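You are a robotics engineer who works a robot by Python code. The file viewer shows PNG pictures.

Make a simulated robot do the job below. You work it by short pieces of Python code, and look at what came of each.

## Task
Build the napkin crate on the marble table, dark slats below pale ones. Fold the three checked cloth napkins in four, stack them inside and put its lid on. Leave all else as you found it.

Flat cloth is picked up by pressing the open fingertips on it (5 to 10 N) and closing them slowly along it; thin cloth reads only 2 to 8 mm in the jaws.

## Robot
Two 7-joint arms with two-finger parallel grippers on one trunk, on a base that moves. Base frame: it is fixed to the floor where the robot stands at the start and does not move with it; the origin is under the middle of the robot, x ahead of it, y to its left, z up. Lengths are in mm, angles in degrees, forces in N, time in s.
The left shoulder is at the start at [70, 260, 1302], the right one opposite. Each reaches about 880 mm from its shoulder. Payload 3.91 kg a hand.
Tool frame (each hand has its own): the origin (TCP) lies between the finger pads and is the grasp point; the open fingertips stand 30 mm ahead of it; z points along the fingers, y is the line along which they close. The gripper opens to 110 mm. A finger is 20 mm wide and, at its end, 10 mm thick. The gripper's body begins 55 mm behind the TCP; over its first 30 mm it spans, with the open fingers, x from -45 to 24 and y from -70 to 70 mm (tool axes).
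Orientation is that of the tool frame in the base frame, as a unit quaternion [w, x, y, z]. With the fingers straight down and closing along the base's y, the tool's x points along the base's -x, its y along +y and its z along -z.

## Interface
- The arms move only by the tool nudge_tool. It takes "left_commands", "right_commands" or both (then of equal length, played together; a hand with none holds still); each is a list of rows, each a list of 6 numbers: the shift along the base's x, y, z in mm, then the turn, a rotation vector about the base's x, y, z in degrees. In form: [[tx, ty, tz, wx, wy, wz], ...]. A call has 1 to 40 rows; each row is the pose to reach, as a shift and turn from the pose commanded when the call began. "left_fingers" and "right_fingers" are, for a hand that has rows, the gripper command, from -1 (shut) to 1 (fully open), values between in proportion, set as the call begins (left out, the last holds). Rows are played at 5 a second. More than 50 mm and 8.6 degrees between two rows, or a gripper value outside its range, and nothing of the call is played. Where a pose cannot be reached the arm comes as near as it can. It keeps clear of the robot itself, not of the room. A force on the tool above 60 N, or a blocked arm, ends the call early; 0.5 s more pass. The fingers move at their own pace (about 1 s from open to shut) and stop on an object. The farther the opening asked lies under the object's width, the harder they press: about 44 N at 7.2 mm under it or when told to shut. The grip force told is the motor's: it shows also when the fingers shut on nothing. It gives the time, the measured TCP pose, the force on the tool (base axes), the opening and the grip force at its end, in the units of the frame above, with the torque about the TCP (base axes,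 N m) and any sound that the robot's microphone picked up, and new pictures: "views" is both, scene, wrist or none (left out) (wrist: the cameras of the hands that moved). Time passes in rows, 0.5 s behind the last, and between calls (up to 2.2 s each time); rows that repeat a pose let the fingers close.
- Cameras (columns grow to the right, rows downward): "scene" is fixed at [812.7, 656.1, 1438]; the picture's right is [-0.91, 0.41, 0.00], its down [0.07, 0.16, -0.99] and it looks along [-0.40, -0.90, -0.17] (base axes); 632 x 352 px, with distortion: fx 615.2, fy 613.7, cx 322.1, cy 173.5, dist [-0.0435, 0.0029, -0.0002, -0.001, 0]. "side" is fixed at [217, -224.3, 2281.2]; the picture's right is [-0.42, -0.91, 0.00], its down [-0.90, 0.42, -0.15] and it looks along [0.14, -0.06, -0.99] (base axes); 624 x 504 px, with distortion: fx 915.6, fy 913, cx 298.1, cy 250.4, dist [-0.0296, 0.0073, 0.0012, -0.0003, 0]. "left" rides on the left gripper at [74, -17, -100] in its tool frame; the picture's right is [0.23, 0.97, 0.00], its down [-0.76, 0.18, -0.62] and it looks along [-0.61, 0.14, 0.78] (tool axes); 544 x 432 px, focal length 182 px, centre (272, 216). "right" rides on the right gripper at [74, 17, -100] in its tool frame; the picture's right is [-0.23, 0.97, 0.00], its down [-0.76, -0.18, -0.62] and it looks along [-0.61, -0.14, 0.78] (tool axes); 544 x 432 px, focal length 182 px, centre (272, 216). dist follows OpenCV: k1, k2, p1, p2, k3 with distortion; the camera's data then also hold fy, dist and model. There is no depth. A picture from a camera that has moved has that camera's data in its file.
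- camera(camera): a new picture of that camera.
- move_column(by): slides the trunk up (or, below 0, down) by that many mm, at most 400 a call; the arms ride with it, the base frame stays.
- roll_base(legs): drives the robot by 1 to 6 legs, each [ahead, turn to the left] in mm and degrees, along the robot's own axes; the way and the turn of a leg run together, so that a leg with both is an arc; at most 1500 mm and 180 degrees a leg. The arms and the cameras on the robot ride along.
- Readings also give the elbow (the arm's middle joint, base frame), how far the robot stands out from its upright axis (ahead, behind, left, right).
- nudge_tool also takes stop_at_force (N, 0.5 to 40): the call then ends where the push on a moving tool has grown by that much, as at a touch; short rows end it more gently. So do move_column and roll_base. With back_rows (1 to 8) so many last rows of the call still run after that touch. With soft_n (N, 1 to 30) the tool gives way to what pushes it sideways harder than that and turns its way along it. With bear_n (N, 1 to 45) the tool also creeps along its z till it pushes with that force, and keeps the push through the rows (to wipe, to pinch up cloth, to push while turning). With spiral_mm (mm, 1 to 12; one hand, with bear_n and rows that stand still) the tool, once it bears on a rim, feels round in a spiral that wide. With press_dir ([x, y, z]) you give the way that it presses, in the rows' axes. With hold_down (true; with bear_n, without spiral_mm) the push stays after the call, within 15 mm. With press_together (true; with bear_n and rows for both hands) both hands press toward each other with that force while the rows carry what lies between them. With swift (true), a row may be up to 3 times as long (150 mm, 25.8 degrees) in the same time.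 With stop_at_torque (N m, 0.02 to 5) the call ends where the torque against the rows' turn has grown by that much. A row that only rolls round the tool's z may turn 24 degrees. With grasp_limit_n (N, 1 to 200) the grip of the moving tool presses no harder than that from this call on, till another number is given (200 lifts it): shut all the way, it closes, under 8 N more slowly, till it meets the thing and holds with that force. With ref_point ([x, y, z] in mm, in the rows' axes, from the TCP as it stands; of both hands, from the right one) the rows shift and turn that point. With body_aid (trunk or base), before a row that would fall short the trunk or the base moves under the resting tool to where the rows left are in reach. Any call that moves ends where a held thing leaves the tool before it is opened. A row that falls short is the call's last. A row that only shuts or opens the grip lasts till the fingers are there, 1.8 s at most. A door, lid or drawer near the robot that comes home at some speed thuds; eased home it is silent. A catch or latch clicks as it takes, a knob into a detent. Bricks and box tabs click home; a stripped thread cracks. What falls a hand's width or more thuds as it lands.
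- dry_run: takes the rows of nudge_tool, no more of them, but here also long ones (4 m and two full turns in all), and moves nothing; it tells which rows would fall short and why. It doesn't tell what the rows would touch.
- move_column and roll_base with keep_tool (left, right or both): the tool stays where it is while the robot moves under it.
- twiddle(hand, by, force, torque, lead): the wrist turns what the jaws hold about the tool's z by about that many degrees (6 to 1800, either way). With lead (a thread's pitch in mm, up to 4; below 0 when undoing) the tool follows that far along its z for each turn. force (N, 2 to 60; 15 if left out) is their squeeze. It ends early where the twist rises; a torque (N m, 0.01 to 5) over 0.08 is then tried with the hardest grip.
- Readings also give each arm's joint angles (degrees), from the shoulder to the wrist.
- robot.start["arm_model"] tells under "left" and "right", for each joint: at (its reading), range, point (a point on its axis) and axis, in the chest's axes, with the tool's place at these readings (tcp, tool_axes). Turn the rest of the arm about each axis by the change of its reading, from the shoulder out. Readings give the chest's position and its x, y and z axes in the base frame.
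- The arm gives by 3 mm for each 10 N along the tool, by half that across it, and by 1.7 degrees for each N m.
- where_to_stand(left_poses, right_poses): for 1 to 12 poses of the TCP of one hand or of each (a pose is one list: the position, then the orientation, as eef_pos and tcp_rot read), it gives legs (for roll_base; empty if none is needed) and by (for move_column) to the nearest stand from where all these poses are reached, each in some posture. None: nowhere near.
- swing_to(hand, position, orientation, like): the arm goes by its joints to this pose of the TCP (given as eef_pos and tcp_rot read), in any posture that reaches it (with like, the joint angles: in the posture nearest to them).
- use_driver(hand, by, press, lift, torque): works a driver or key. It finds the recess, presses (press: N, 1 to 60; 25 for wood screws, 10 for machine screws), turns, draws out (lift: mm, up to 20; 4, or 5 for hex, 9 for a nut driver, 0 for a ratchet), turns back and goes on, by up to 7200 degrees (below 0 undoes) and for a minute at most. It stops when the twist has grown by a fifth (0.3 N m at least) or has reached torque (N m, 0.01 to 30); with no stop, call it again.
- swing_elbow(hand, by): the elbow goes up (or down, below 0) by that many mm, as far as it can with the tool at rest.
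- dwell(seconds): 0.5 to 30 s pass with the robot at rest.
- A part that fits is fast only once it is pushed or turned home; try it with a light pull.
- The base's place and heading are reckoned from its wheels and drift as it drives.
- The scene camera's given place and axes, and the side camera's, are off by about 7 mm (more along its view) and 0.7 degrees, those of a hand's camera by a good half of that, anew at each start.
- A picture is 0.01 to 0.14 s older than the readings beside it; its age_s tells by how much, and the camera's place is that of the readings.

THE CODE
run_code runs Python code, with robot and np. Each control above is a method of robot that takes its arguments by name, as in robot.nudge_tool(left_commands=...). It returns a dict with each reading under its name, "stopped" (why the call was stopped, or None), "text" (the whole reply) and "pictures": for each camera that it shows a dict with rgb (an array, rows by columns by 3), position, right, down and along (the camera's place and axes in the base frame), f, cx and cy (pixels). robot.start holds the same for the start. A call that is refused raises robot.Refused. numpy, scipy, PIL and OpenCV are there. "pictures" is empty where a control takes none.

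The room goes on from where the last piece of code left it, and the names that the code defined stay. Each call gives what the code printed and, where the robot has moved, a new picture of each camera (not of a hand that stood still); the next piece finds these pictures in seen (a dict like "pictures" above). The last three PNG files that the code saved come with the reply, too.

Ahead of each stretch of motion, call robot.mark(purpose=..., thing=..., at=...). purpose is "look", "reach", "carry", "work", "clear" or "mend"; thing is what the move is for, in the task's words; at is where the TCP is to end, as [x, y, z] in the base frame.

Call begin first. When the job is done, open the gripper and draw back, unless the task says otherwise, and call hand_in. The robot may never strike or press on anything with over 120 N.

Request:
begin()

```text
The code runs in /workdir/runs/start0.
time_s: 0.0
left_eef_pos: [385.8, -34.1, 1323.3]
left_tcp_rot: [0.0, 0.0, 1.0, 0.0]
left_wrist_force: [0.0, 0.0, 0.0]
left_moment: [0.0, 0.0, 0.0]
left_finger_gap: 109.9
left_finger_force: 0.0
left_joint angles: [154.5, -4.9, -117.9, 101.4, -37.8, 55.9, -152.5]
left_elbow: [244.0, 200.0, 1634.0]
right_eef_pos: [315.1, -463.8, 1345.6]
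right_tcp_rot: [0.0, 0.0, 1.0, 0.001]
right_wrist_force: [0.0, 0.0, 0.0]
right_moment: [0.0, 0.0, 0.0]
right_finger_gap: 109.9
right_finger_force: 0.1
right_joint angles: [7.7, 139.3, 10.7, 119.2, -76.4, 51.2, 127.1]
right_elbow: [61.0, -502.0, 1594.0]
trunk travel left (down, up): [-812.0, 128.0]
robot x, y, heading: [0.3, 5.5, 0.2]
stands out: [440.0, 280.0, 320.0, 580.0]
chest position: [0.2, -0.4, 1301.9]
chest axes: [[1.0, 0.0, -0.0001], [0.0, 1.0, 0.0003], [0.0001, -0.0003, 1.0]]
at 0 s; pictures: scene, right, left, side
```

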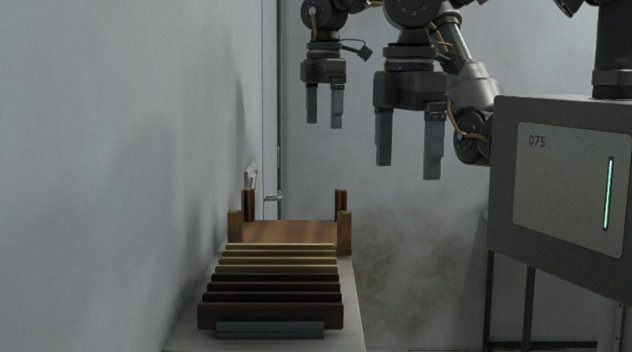

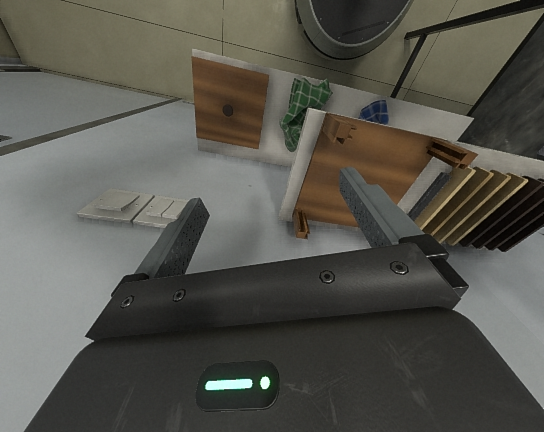

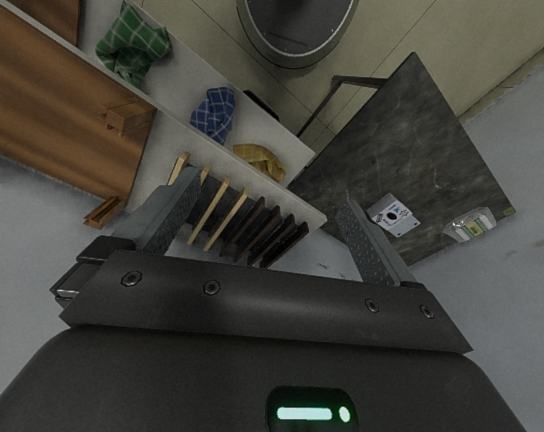

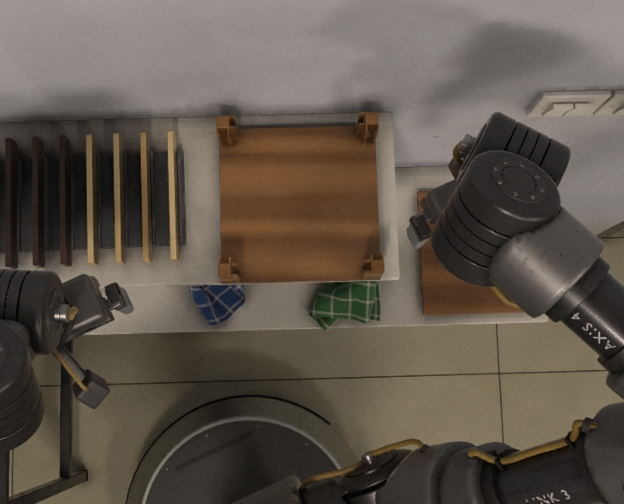

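```python
import cv2, json
from PIL import Image
print(robot.start.keys())
for k,v in robot.start['pictures'].items():
    print(k,{a:(b if a!='rgb' else b.shape) for a,b in v.items()})
print(robot.start['arm_model'])
def up(p,name,s=3,box=None):
    im=p['rgb'] if isinstance(p,dict) else p
    if box: im=im[box[1]:box[3],box[0]:box[2]]
    im=cv2.resize(im,None,fx=s,fy=s,interpolation=cv2.INTER_CUBIC)
    Image.fromarray(im).save(name)
P0=robot.start['pictures']
up(P0['side'],'side.png',2.5);up(P0['scene'],'scene.png',2.5);up(P0['left'],'left.png',3)
```

```text
dict_keys(['stopped', 'text', 'time_s', 'left_eef_pos', 'left_tcp_rot', 'left_wrist_force', 'left_moment', 'left_finger_gap', 'left_finger_force', 'left_joint angles', 'left_elbow', 'right_eef_pos', 'right_tcp_rot', 'right_wrist_force', 'right_moment', 'right_finger_gap', 'right_finger_force', 'right_joint angles', 'right_elbow', 'trunk travel left (down, up)', 'robot x, y, heading', 'stands out', 'chest position', 'chest axes', 'pictures', 'arm_model'])
scene {'position': array([ 812.7,  656.1, 1438. ]), 'right': array([-0.913,  0.408,  0.   ]), 'down': array([ 0.0693,  0.1551, -0.9855]), 'along': array([-0.402 , -0.8997, -0.1699]), 'f': 615.2, 'cx': 322.1, 'cy': 173.5, 'fy': 613.7, 'dist': array([-0.0435,  0.0029, -0.0002, -0.001 ,  0.    ]), 'model': 'radial', 'age_s': 0.091, 'rgb': (352, 632, 3)}
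right {'position': array([ 240.8, -445.7, 1445.1]), 'right': array([0.2263, 0.9741, 0.0015]), 'down': array([ 0.7617, -0.1779,  0.623 ]), 'along': array([ 0.6071, -0.1398, -0.7823]), 'f': 182.0, 'cx': 272.0, 'cy': 216.0, 'age_s': 0.076, 'rgb': (432, 544, 3)}
left {'position': array([ 311.7,  -51. , 1424.1]), 'right': array([-2.282e-01,  9.737e-01,  3.000e-04]), 'down': array([0.7618, 0.1784, 0.6227]), 'along': array([ 0.6063,  0.1423, -0.7824]), 'f': 182.0, 'cx': 272.0, 'cy': 216.0, 'age_s': 0.101, 'rgb': (432, 544, 3)}
side {'position': array([ 217. , -224.3, 2281.2]), 'right': array([-0.424 , -0.9057,  0.    ]), 'down': array([-0.8954,  0.4192, -0.1502]), 'along': array([ 0.136 , -0.0637, -0.9887]), 'f': 915.6, 'cx': 298.1, 'cy': 250.4, 'fy': 913.0, 'dist': array([-0.0296,  0.0073,  0.0012, -0.0003,  0.    ]), 'model': 'radial', 'age_s': 0.095, 'rgb': (504, 624, 3)}
{'left': {'at': [154.52, -4.91, -117.89, 101.43, -37.84, 55.9, -152.5], 'range': [[-66.0, 170.0], [-23.0, 147.0], [-147.0, 147.0], [2.0, 144.0], [-84.0, 84.0], [-115.0, 115.0], [-172.0, 172.0]], 'point': [[69.8, 188.2, 0.0], [69.8, 260.6, 0.0], [118.5, 250.9, 102.1], [244.1, 201.0, 332.0], [328.5, -3.4, 255.1], [385.5, -33.1, 211.7], [385.5, -33.1, 156.7]], 'axis': [[0.0, -1.0, 0.0003], [-0.9028, 0.0001, 0.4302], [-0.4286, 0.0853, -0.8995], [0.8151, 0.466, -0.3442], [-0.4973, 0.2581, -0.8283], [0.4614, 0.8872, -0.0006], [0.0, 0.0007, 1.0]], 'slides': [False, False, False, False, False, False, False], 'tcp': [385.5, -33.2, 21.7], 'tool_axes': [[-1.0, -0.0004, 0.0], [-0.0004, 1.0, -0.0007], [0.0, -0.0007, -1.0]]}, 'right': {'at': [7.72, 139.35, 10.73, 119.17, -76.39, 51.24, 127.14], 'range': [[-66.0, 170.0], [-23.0, 147.0], [-147.0, 147.0], [2.0, 144.0], [-84.0, 84.0], [-115.0, 115.0], [-172.0, 172.0]], 'point':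 [[69.8, -187.4, 0.1], [69.8, -259.7, 0.2], [58.3, -333.7, 85.5], [60.9, -501.8, 292.5], [278.1, -415.0, 282.8], [314.7, -463.1, 234.2], [314.7, -463.1, 179.2]], 'axis': [[0.0, -1.0, 0.0003], [-0.9909, 0.0, -0.1345], [-0.102, -0.6513, 0.752], [-0.2706, 0.7456, 0.609], [0.3775, -0.4997, 0.7796], [0.7971, 0.6039, 0.0011], [0.0008, 0.0009, -1.0]], 'slides': [False, False, False, False, False, False, False], 'tcp': [314.8, -462.9, 44.2], 'tool_axes': [[-1.0, -0.0002, -0.0008], [-0.0002, 1.0, 0.0009], [0.0008, 0.0009, -1.0]]}}
at 0 s; pictures: side.png, scene.png, left.png
```

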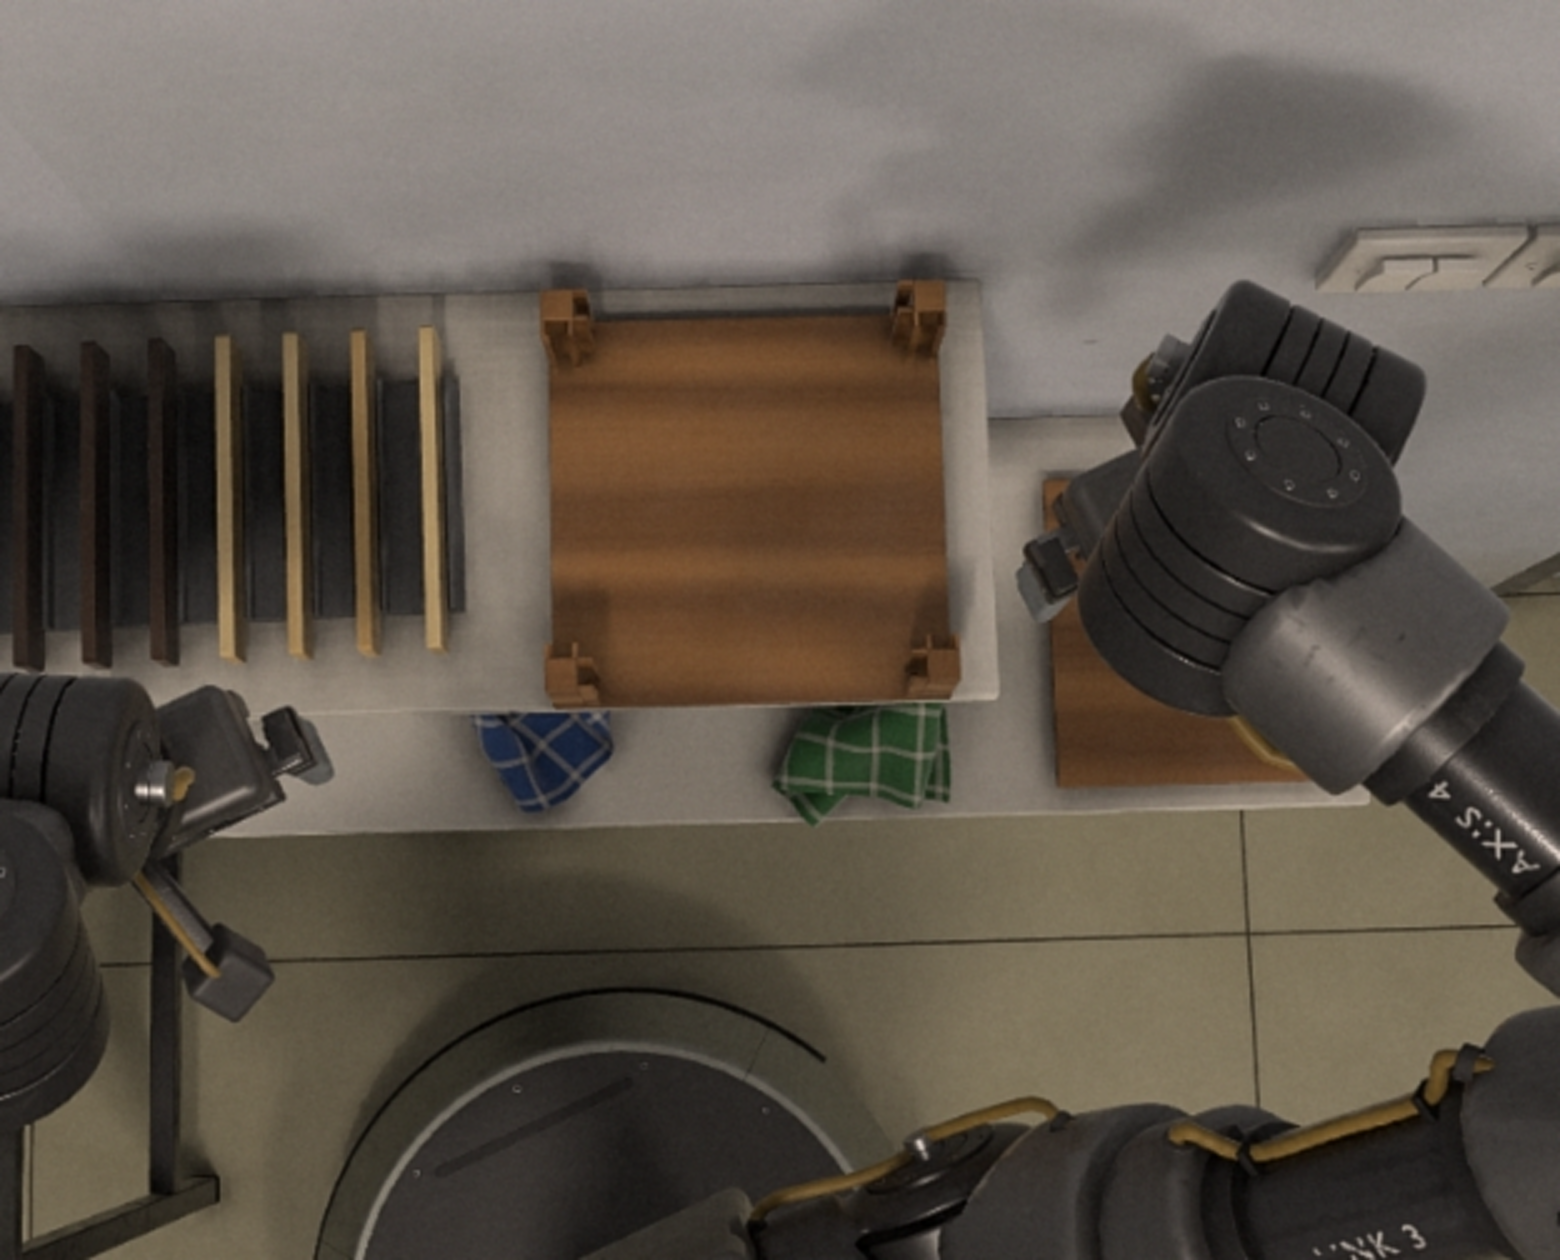

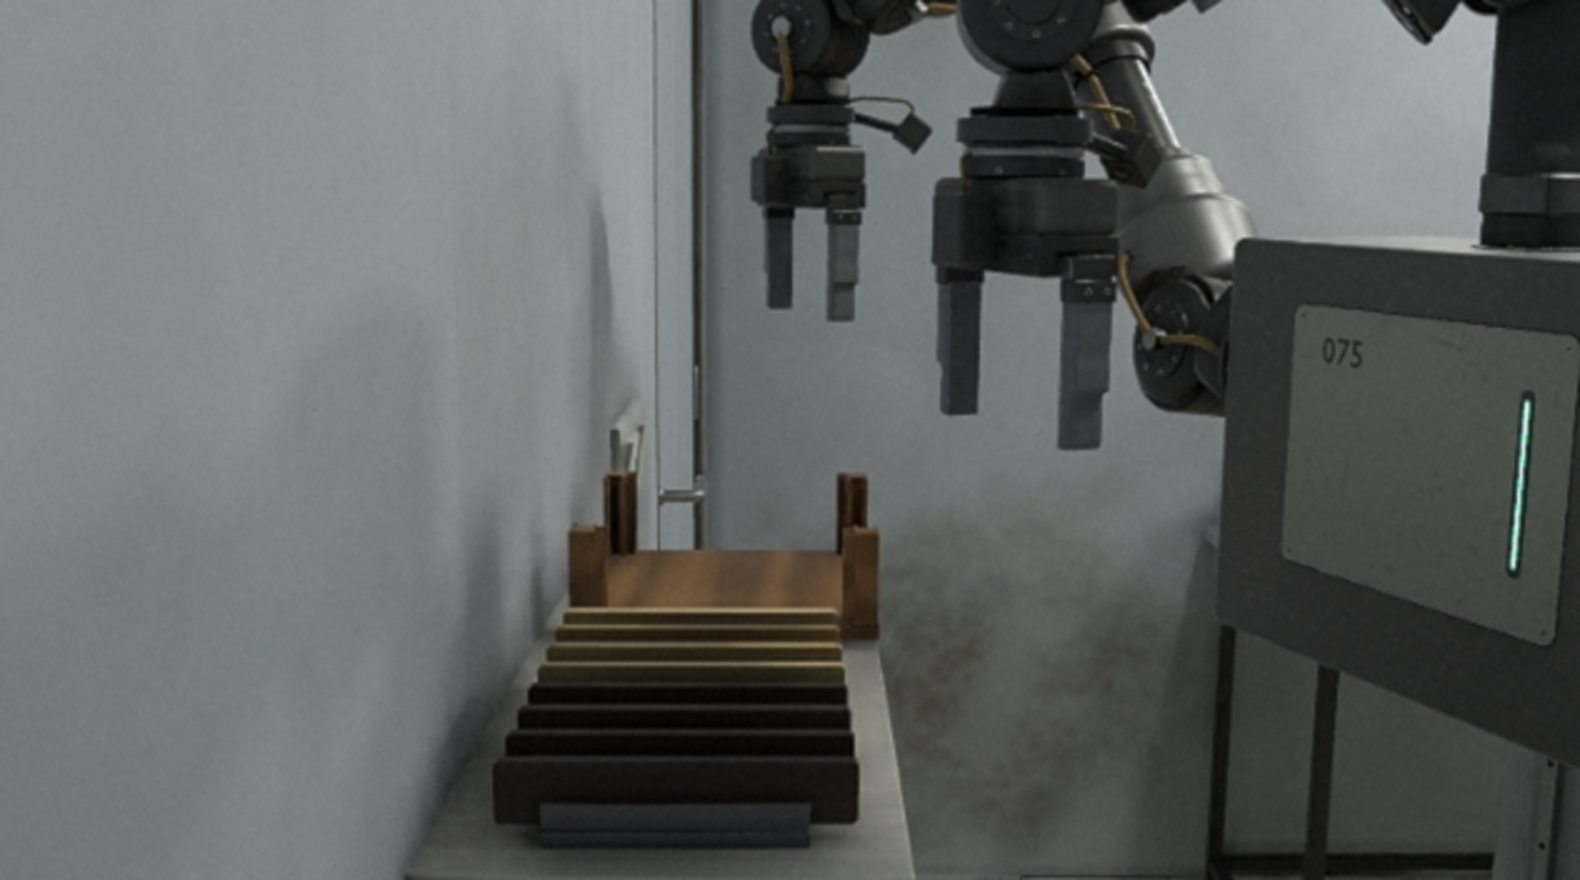

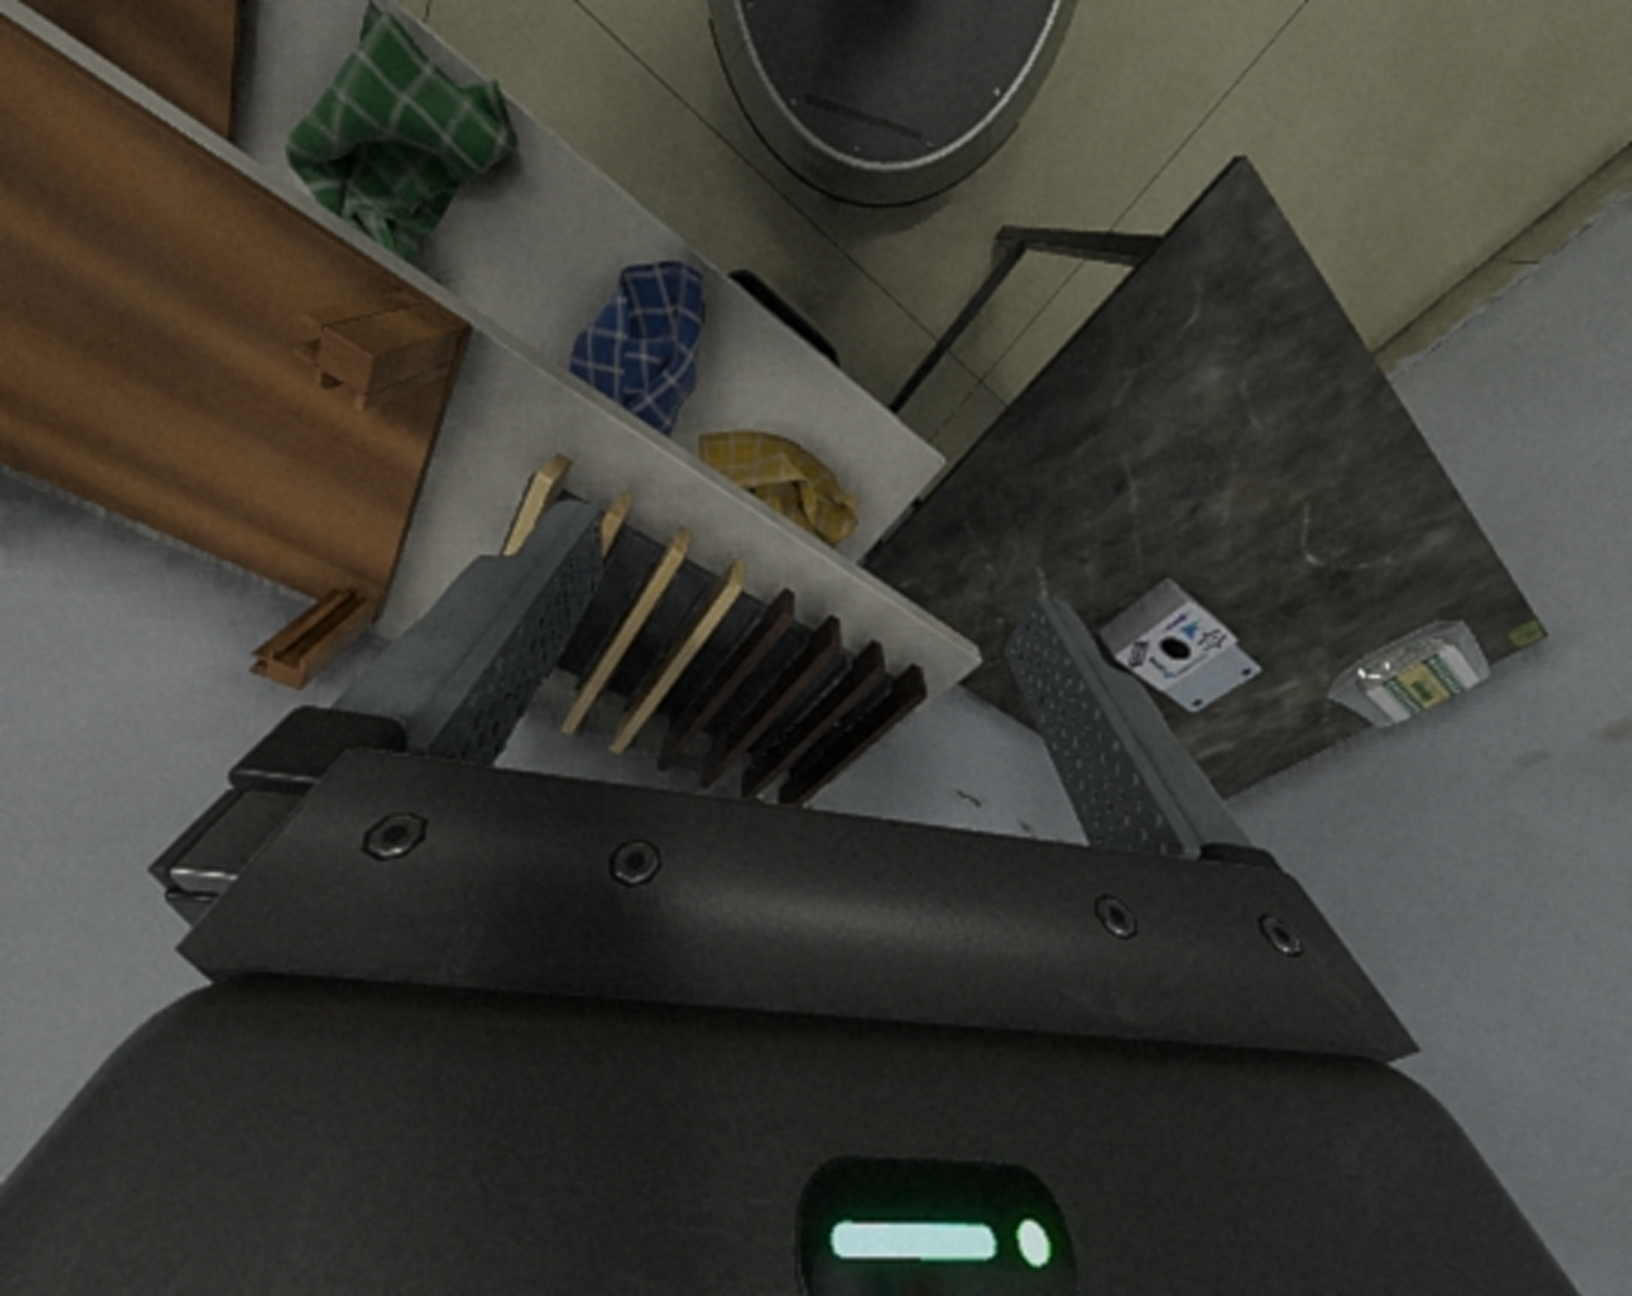

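```python
up(P0['right'],'right.png',3)
up(P0['left'],'left2.png',6,(270,30,544,290))
up(P0['side'],'side2.png',7,(200,95,420,300))
def ray(p,u,v):
    f=p['f'];fy=p.get('fy',f)
    x=(u-p['cx'])/f;y=(v-p['cy'])/fy
    if 'dist' in p and p['dist'] is not None:
        K=np.array([[f,0,p['cx']],[0,fy,p['cy']],[0,0,1.]])
        x,y=cv2.undistortPoints(np.array([[[u,v]]],float),K,np.array(p['dist'],float))[0,0]
    d=np.array(p['along'])+x*np.array(p['right'])+y*np.array(p['down'])
    return np.array(p['position'],float),d/np.linalg.norm(d)
def onz(p,u,v,z):
    o,d=ray(p,u,v);return o+d*(z-o[2])/d[2]
def proj(p,X):
    X=np.atleast_2d(np.array(X,float))-np.array(p['position'])
    c=np.stack([X@np.array(p['right']),X@np.array(p['down']),X@np.array(p['along'])],1)
    f=p['f'];fy=p.get('fy',f)
    K=np.array([[f,0,p['cx']],[0,fy,p['cy']],[0,0,1.]])
    D=np.array(p['dist'],float) if p.get('dist') is not None else np.zeros(5)
    return cv2.projectPoints(c,np.zeros(3),np.zeros(3),K,D)[0][:,0]
def tri(*obs):
    A=np.zeros((3,3));b=np.zeros(3);rs=[]
    for p,u,v in obs:
        o,d=ray(p,u,v);M=np.eye(3)-np.outer(d,d);A+=M;b+=M@o;rs.append((o,M))
    X=np.linalg.solve(A,b)
    return X.round(1),[round(float(np.linalg.norm(M@(X-o))),1) for o,M in rs]
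np.set_printoptions(suppress=True,precision=2,linewidth=160)
```

```text
at 0 s; pictures: right.png, left2.png, side2.png
```

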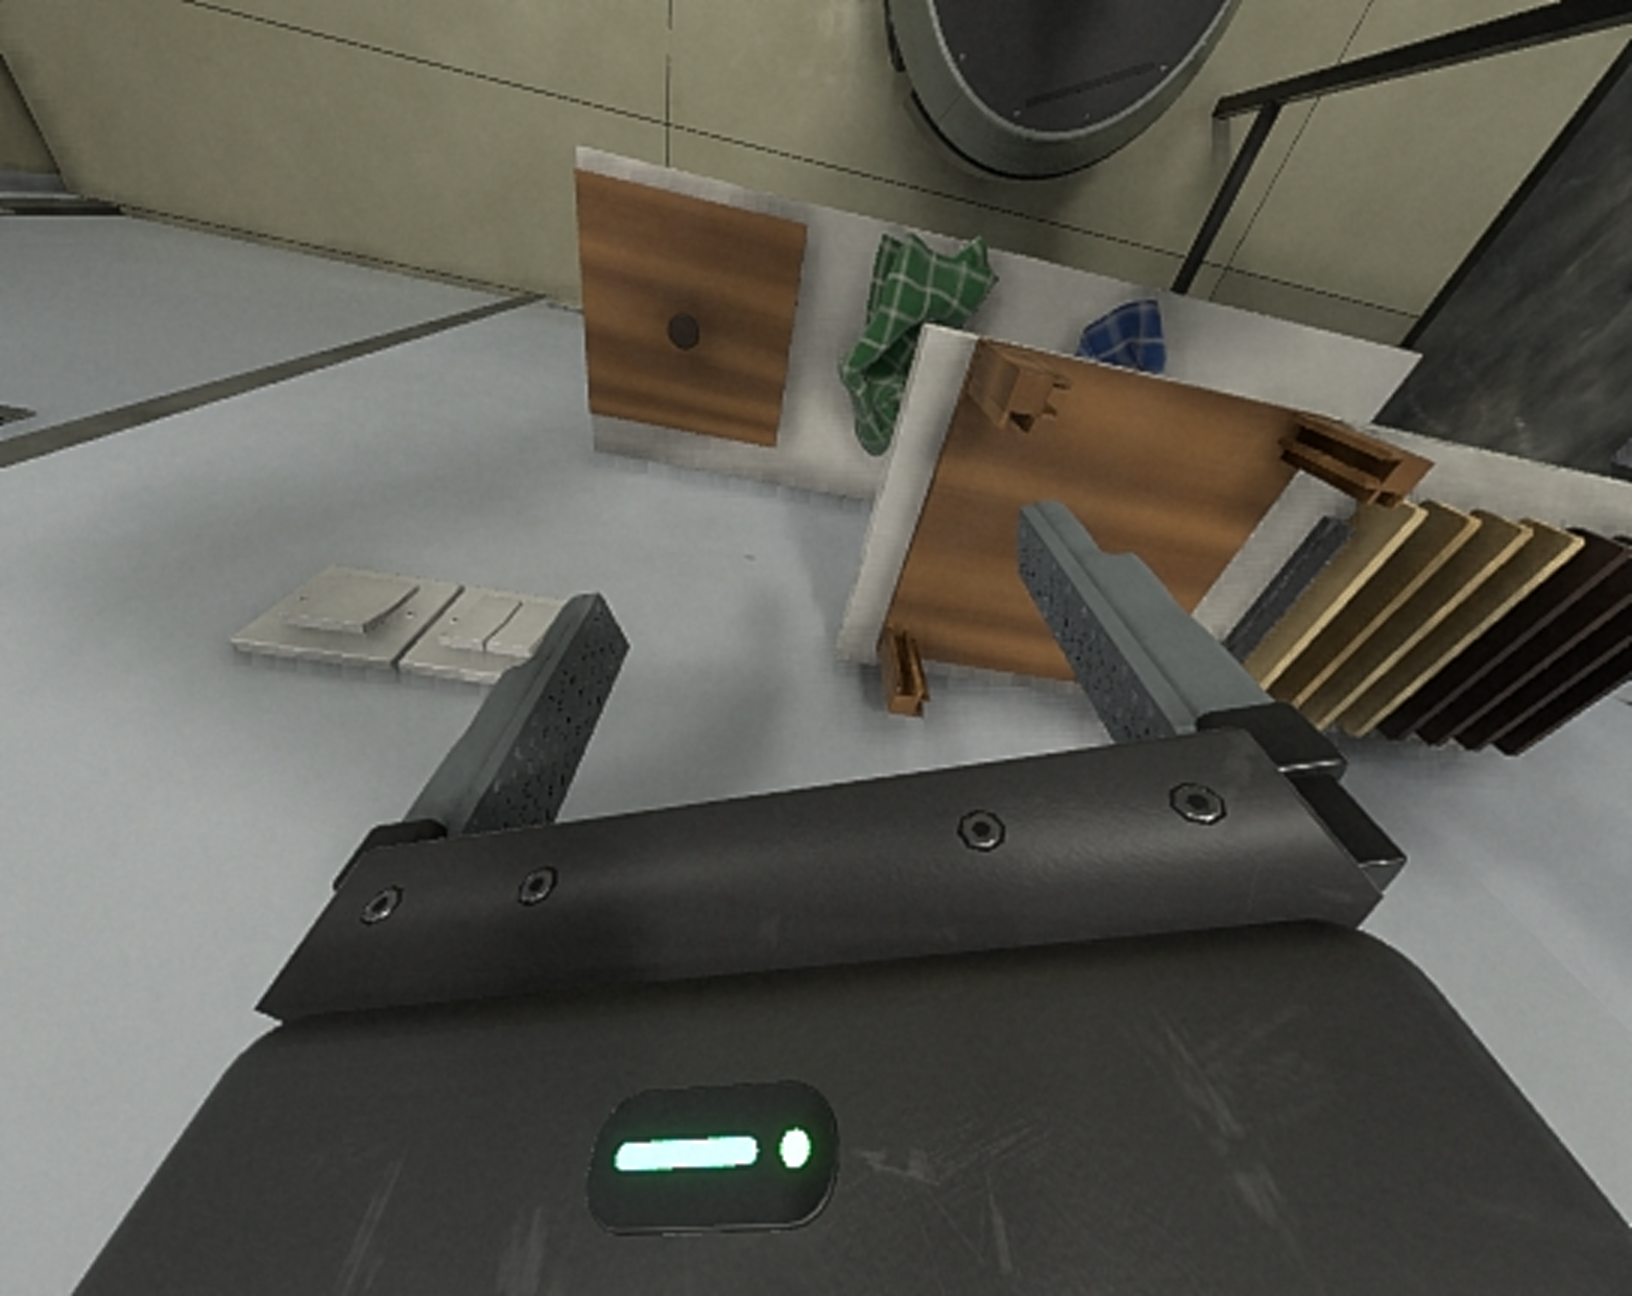

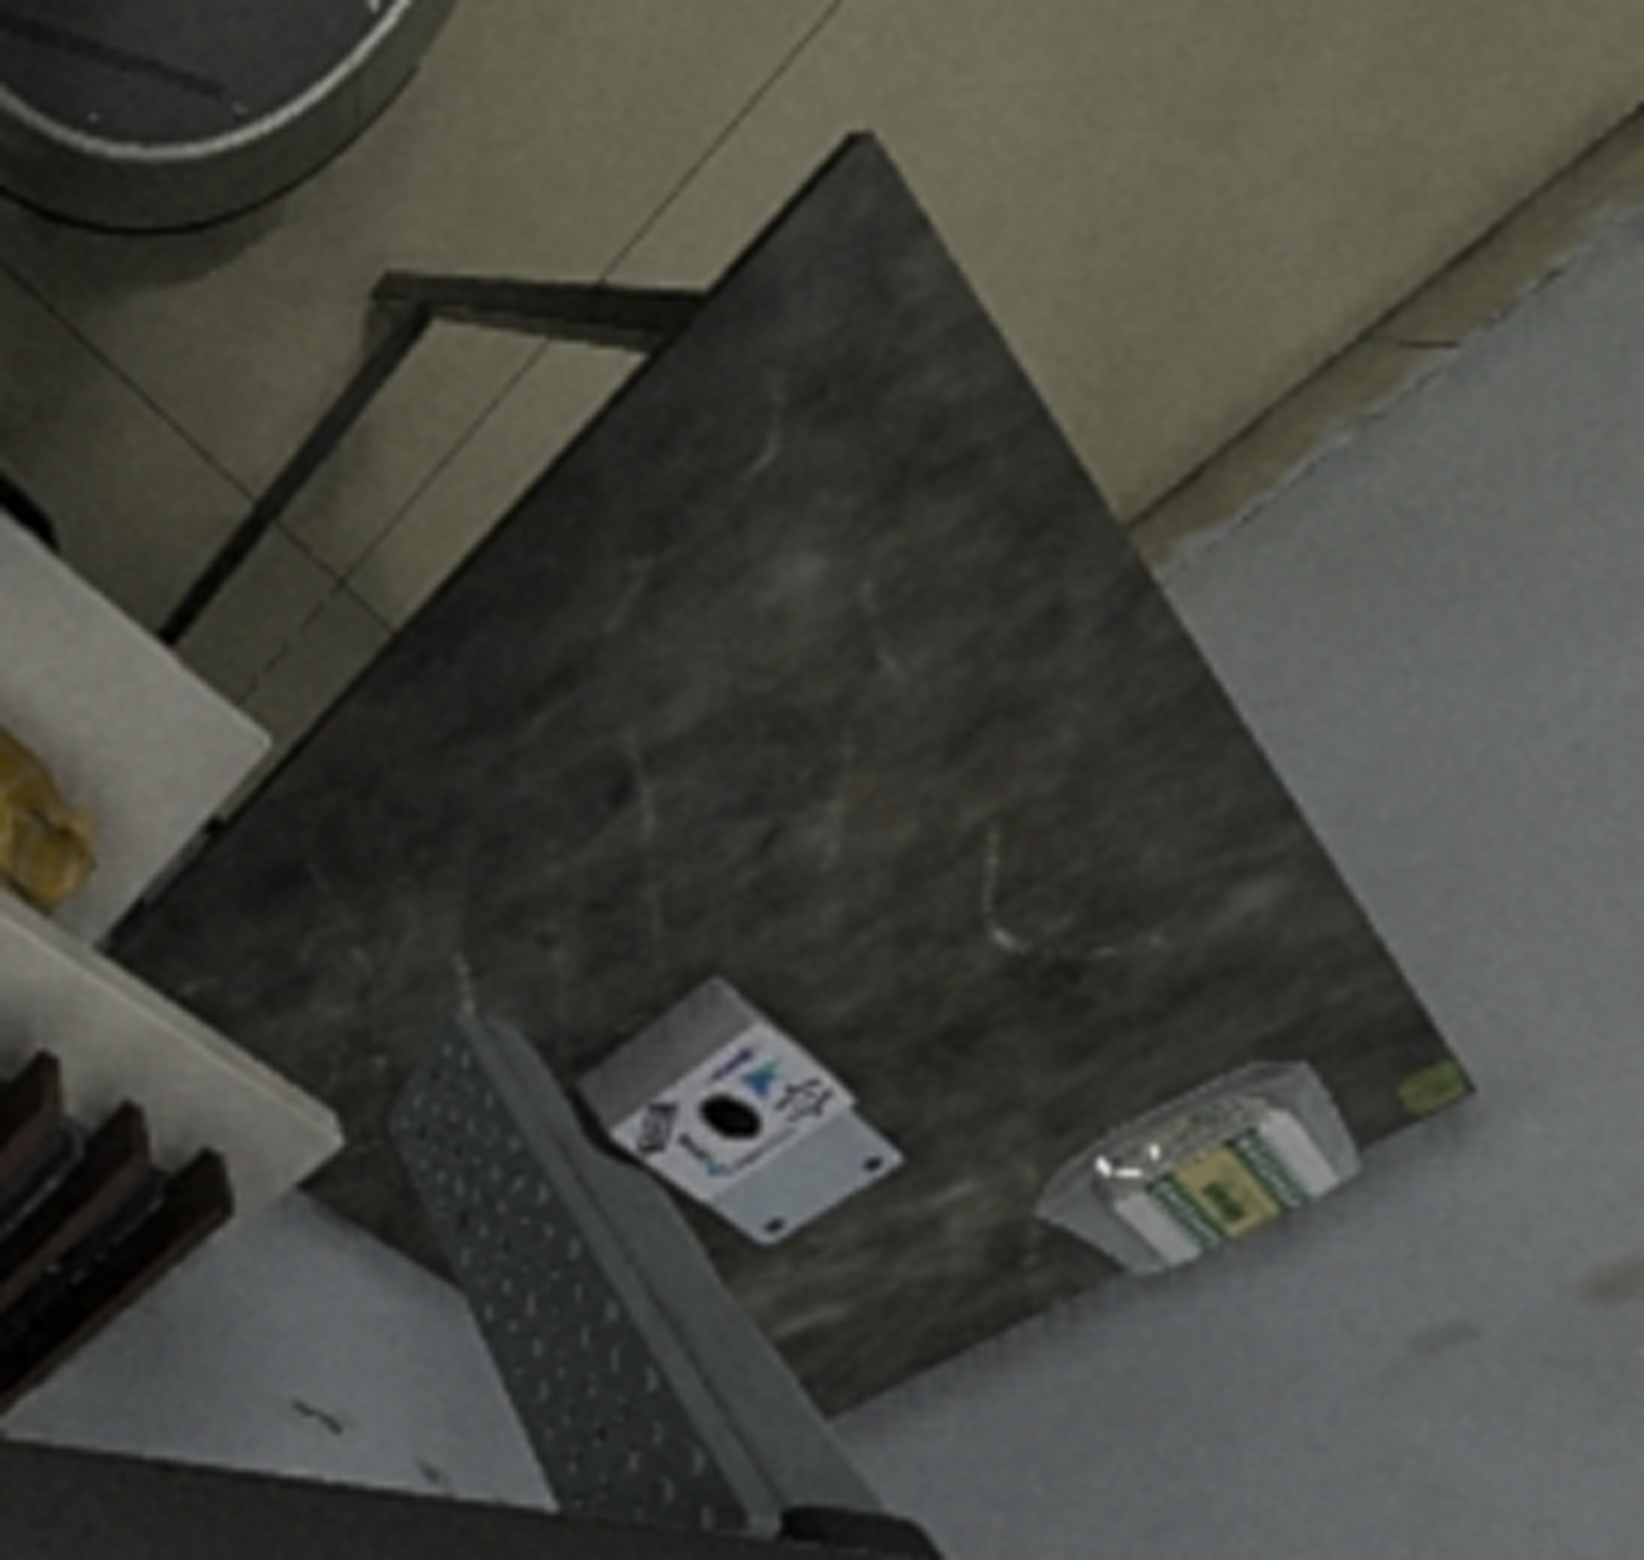

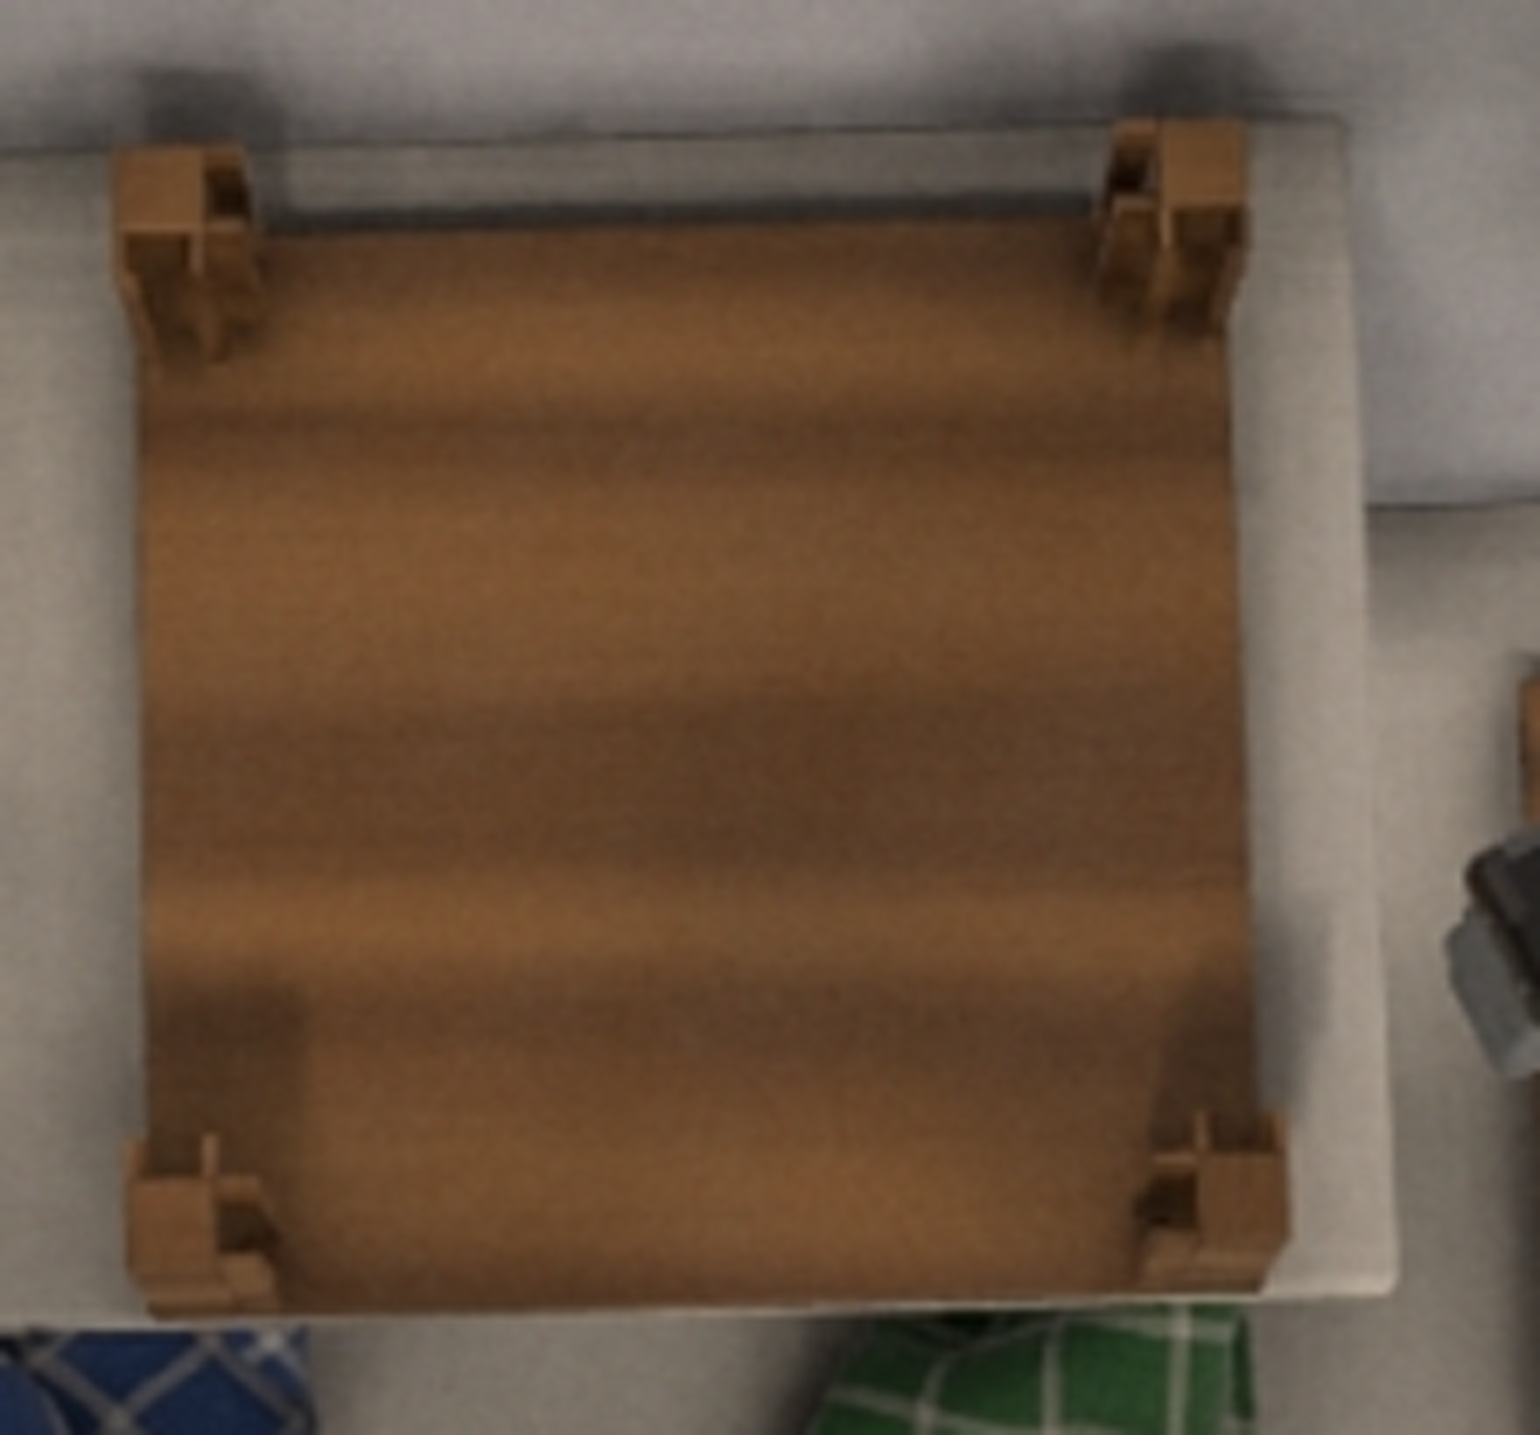

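```python
S,C,L,R=P0['side'],P0['scene'],P0['left'],P0['right']
def s7(u,v): return (S,u/7+200,v/7+95)
def s25(u,v): return (S,u/2.5,v/2.5)
def c25(u,v): return (C,u/2.5,v/2.5)
def l3(u,v): return (L,u/3,v/3)
def r3(u,v): return (R,u/3,v/3)
print('upper shelf front right',tri(s7(1395,1282),r3(924,324)))
print('lower shelf front right',tri(s25(1368,803),r3(577,148)))
print('lower shelf front left',tri(l3(944,461),r3(1422,355)))
print('post FL outer top',tri(s7(128,1262),c25(878,530),l3(370,355),r3(1432,461)))
print('post FR outer top',tri(s7(1290,1235),c25(866,474),r3(1016,367)))
print('post BL outer top',tri(s7(115,150),c25(571,528),l3(302,686)))
print('post BR outer top',tri(s7(1245,120),c25(606,474),r3(890,712)))
print('base FL',tri(s7(150,1315),l3(468,325),c25(878,626)))
print('base FR',tri(s7(1263,1290),r3(978,340)))
print('slat1 front',tri(s25(435,648),l3(562,456),c25(836,610),r3(1420,510)))
print('slat1 back',tri(s25(428,328),c25(565,610)))
print('slat4 front',tri(s25(229,657),l3(740,562),c25(843,665),r3(1580,540)))
print('slat4 back',tri(s25(223,337),c25(540,665),l3(617,750)))
print('slat8 front',tri(l3(918,668),c25(857,760)))
print('slat8 back',tri(l3(790,800),c25(495,760)))
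```

```text
upper shelf front right (array([ 292.2, -401. , 1128.9]), [3.6, 3.6])
lower shelf front right (array([ 141.4, -655.1,  737.2]), [1.5, 1.5])
lower shelf front left (array([491.4, 137.1, 818.3]), [2.0, 2.0])
post FL outer top (array([ 382.3, -197.2, 1208.4]), [5.1, 3.0, 3.8, 5.0])
post FR outer top (array([ 301.3, -377. , 1207.9]), [3.3, 1.0, 4.2])
post BL outer top (array([ 559.1, -271.5, 1212.4]), [4.7, 1.9, 3.6])
post BR outer top (array([ 480.8, -454.6, 1208.9]), [3.2, 1.8, 1.7])
base FL (array([ 380.7, -192.7, 1147.8]), [4.5, 3.6, 1.5])
base FR (array([ 301.3, -377.4, 1143. ]), [5.0, 5.0])
slat1 front (array([ 429. , -153.4, 1170.4]), [4.5, 8.0, 5.0, 8.0])
slat1 back (array([ 576.9, -217.4, 1174.9]), [3.8, 3.8])
slat4 front (array([ 467.3,  -61.4, 1170.8]), [4.3, 7.1, 3.6, 8.2])
slat4 back (array([ 617.7, -119.8, 1176.1]), [5.5, 3.3, 3.4])
slat8 front (array([ 515.1,   58.4, 1169. ]), [4.5, 4.5])
slat8 back (array([ 668.8,    7.5, 1171.1]), [8.2, 8.2])
at 0 s; pictures: none, as the robot has not moved
```

```python
th=np.radians(-24.1)
n_=np.array([np.cos(th),np.sin(th),0]);t_=np.array([-np.sin(th),np.cos(th),0]);Z=np.array([0,0,1.])
RW=np.stack([n_,t_,Z],1)  # room->base
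def toR(X): return (np.array(X,float)@RW)
def toB(X): return (np.array(X,float)@RW.T)
def l6(u,v): return (L,u/6+270,v/6+30)
print('leg foot',toR(onz(*l6(378,290),0)),toR(onz(*r3(1220,112),0)),toR(onz(*s25(215,1195),0)))
for z in (700,750,800,850):
    print(z,'front right',toR(onz(*l6(868,132),z)),'front left',toR(onz(*l6(1476,1092),z)),'edge',toR(onz(*l6(110,945),z)),'R edge',toR(onz(*r3(1378,420),z)),toR(onz(*r3(1630,55),z)),'back',toR(onz(*l6(300,1190),z)),toR(onz(*l6(460,1290),z)),'left',toR(onz(*l6(830,1420),z)))
for nm,p in dict(FL=[382.3,-197.2,1208.4],FR=[301.3,-377,1207.9],BL=[559.1,-271.5,1212.4],BR=[480.8,-454.6,1208.9],s1f=[429,-153.4,1170],s1b=[576.9,-217.4,1175],s4f=[467.3,-61.4,1170.8],s4b=[617.7,-119.8,1176],s8f=[515.1,58.4,1169],ls=[491.4,137.1,818.3]).items(): print(nm,toR(p))
for z in (800,818,835):
    print(z,[toR(onz(*o,z)) for o in (r3(577,148),s25(1368,803),r3(577,170),r3(806,226),r3(776,446),r3(590,412),r3(684,331),r3(594,450),s25(1058,786),s25(1045,480),s25(1000,418))])
print(toR([812.7,656.1,1438]),toR([217,-224.3,2281]))
```

```text
leg foot [102.38 405.31   0.  ] [107.06 418.48   0.  ] [ 83.43 403.66   0.  ]
700 front right [ 13.95 390.2  700.  ] front left [   4.46 1385.48  700.  ] edge [588.02 389.05 700.  ] R edge [468.95 456.38 700.  ] [142.06 418.97 700.  ] back [674.91 686.73 700.  ] [672.11 906.96 700.  ] left [ 560.81 1395.43  700.  ]
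750 front right [ 34.07 368.83 750.  ] front left [  25.24 1295.38  750.  ] edge [568.51 367.76 750.  ] R edge [464.44 405.05 750.  ] [159.49 370.15 750.  ] back [649.39 644.89 750.  ] [646.79 849.9  750.  ] left [ 543.17 1304.65  750.  ]
800 front right [ 54.19 347.46 800.  ] front left [  46.01 1205.29  800.  ] edge [548.99 346.47 800.  ] R edge [459.94 353.72 800.  ] [176.92 321.33 800.  ] back [623.88 603.04 800.  ] [621.46 792.85 800.  ] left [ 525.53 1213.87  800.  ]
850 front right [ 74.31 326.09 850.  ] front left [  66.79 1115.19  850.  ] edge [529.47 325.18 850.  ] R edge [455.43 302.39 850.  ] [194.35 272.51 850.  ] back [598.36 561.2  850.  ] [596.14 735.8  850.  ] left [ 507.89 1123.08  850.  ]
FL [ 429.5   -23.91 1208.4 ]
FR [ 428.98 -221.11 1207.9 ]
BL [ 621.23  -19.54 1212.4 ]
BR [ 624.52 -218.65 1208.9 ]
s1f [ 454.24   35.15 1170.  ]
s1b [ 615.39   37.12 1175.  ]
s4f [ 451.64  134.76 1170.8 ]
s4b [ 612.78  142.87 1176.  ]
s8f [ 446.35  263.64 1169.  ]
ls [392.58 325.8  818.3 ]
800 [array([ 397.85, -520.86,  800.  ]), array([ 391.43, -521.81,  800.  ]), array([ 412.8 , -521.97,  800.  ]), array([ 412.64, -314.94,  800.  ]), array([ 619.08, -312.74,  800.  ]), array([ 621.58, -523.27,  800.  ]), array([ 521.1 , -423.14,  800.  ]), array([ 664.31, -521.29,  800.  ]), array([ 406.03, -320.89,  800.  ]), array([ 609.2 , -320.02,  800.  ]), array([ 651.89, -291.69,  800.  ])]
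818 [array([ 397.96, -514.94,  818.  ]), array([ 390.19, -516.88,  818.  ]), array([ 412.49, -516.01,  818.  ]), array([ 412.34, -314.76,  818.  ]), array([ 613.02, -312.62,  818.  ]), array([ 615.44, -517.28,  818.  ]), array([ 517.77, -419.94,  818.  ]), array([ 656.98, -515.35,  818.  ]), array([ 404.61, -318.4 ,  818.  ]), array([ 605.32, -317.54,  818.  ]), array([ 647.48, -289.56,  818.  ])]
835 [array([ 398.06, -509.34,  835.  ]), array([ 389.02, -512.22,  835.  ]), array([ 412.2 , -510.39,  835.  ]), array([ 412.05, -314.59,  835.  ]), array([ 607.29, -312.51,  835.  ]), array([ 609.65, -511.62,  835.  ]), array([ 514.63, -416.92,  835.  ]), array([ 650.06, -509.74,  835.  ]), array([ 403.28, -316.05,  835.  ]), array([ 601.65, -315.2 ,  835.  ]), array([ 643.33, -287.54,  835.  ])]
[ 473.95  930.76 1438.  ] [ 289.67 -116.14 2281.  ]
at 0 s; pictures: none, as the robot has not moved
```

```python
def ortho(p,z,a0,a1,b0,b1,s=1.5,name=None,grid=50,interp=cv2.INTER_CUBIC):
    # top view: up=+a, left=+b ; s px per mm
    H=int((a1-a0)*s);W=int((b1-b0)*s)
    aa=a1-(np.arange(H)+.5)/s;bb=b1-(np.arange(W)+.5)/s
    A,B=np.meshgrid(aa,bb,indexing='ij')
    X=toB(np.stack([A.ravel(),B.ravel(),np.full(A.size,z)],1))
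    Xc=X-np.array(p['position'])
    c=np.stack([Xc@np.array(p['right']),Xc@np.array(p['down']),Xc@np.array(p['along'])],1)
    x=c[:,0]/c[:,2];y=c[:,1]/c[:,2]
    if p.get('dist') is not None:
        k1,k2,p1,p2,k3=p['dist'];r2=x*x+y*y;k=1+k1*r2+k2*r2*r2+k3*r2**3
        x,y=x*k+2*p1*x*y+p2*(r2+2*x*x),y*k+p1*(r2+2*y*y)+2*p2*x*y
    u=p['f']*x+p['cx']-.5;v=p.get('fy',p['f'])*y+p['cy']-.5
    u[c[:,2]<1]=-100
    im=cv2.remap(p['rgb'],u.reshape(H,W).astype(np.float32),v.reshape(H,W).astype(np.float32),interp)
    if grid:
        im=im.copy();ov=im.copy()
        for a in range(int(np.ceil(a0/grid))*grid,int(a1)+1,grid):
            r=int(round((a1-a)*s));cv2.line(ov,(0,r),(W,r),(255,255,0),1);cv2.putText(im,str(a),(2,r-2),0,.45,(255,255,0),1);cv2.putText(ov,str(a),(2,r-2),0,.45,(255,255,0),1)
        for b in range(int(np.ceil(b0/grid))*grid,int(b1)+1,grid):
            c_=int(round((b1-b)*s));cv2.line(ov,(c_,0),(c_,H),(255,255,0),1);cv2.putText(im,str(b),(c_+2,12),0,.45,(255,255,0),1);cv2.putText(ov,str(b),(c_+2,12),0,.45,(255,255,0),1)
        im=cv2.addWeighted(im,.75,ov,.25,0)
    if name: Image.fromarray(im).save(name)
    return im
ortho(L,792,-50,700,250,1300,1.3,'o1.png',100)
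ortho(L,820,350,680,-350,400,2,'o2.png')
ortho(S,1172,400,660,-260,280,3,'o3.png')
print(robot.start['text'])
```

```text
time_s: 0.0
left_eef_pos: [385.8, -34.1, 1323.3]
left_tcp_rot: [0.0, 0.0, 1.0, 0.0]
left_wrist_force: [0.0, 0.0, 0.0]
left_moment: [0.0, 0.0, 0.0]
left_finger_gap: 109.9
left_finger_force: 0.0
left_joint angles: [154.5, -4.9, -117.9, 101.4, -37.8, 55.9, -152.5]
left_elbow: [244.0, 200.0, 1634.0]
right_eef_pos: [315.1, -463.8, 1345.6]
right_tcp_rot: [0.0, 0.0, 1.0, 0.001]
right_wrist_force: [0.0, 0.0, 0.0]
right_moment: [0.0, 0.0, 0.0]
right_finger_gap: 109.9
right_finger_force: 0.1
right_joint angles: [7.7, 139.3, 10.7, 119.2, -76.4, 51.2, 127.1]
right_elbow: [61.0, -502.0, 1594.0]
trunk travel left (down, up): [-812.0, 128.0]
robot x, y, heading: [0.3, 5.5, 0.2]
stands out: [440.0, 280.0, 320.0, 580.0]
chest position: [0.2, -0.4, 1301.9]
chest axes: [[1.0, 0.0, -0.0001], [0.0, 1.0, 0.0003], [0.0001, -0.0003, 1.0]]
at 0 s; pictures: o1.png, o2.png, o3.png
```

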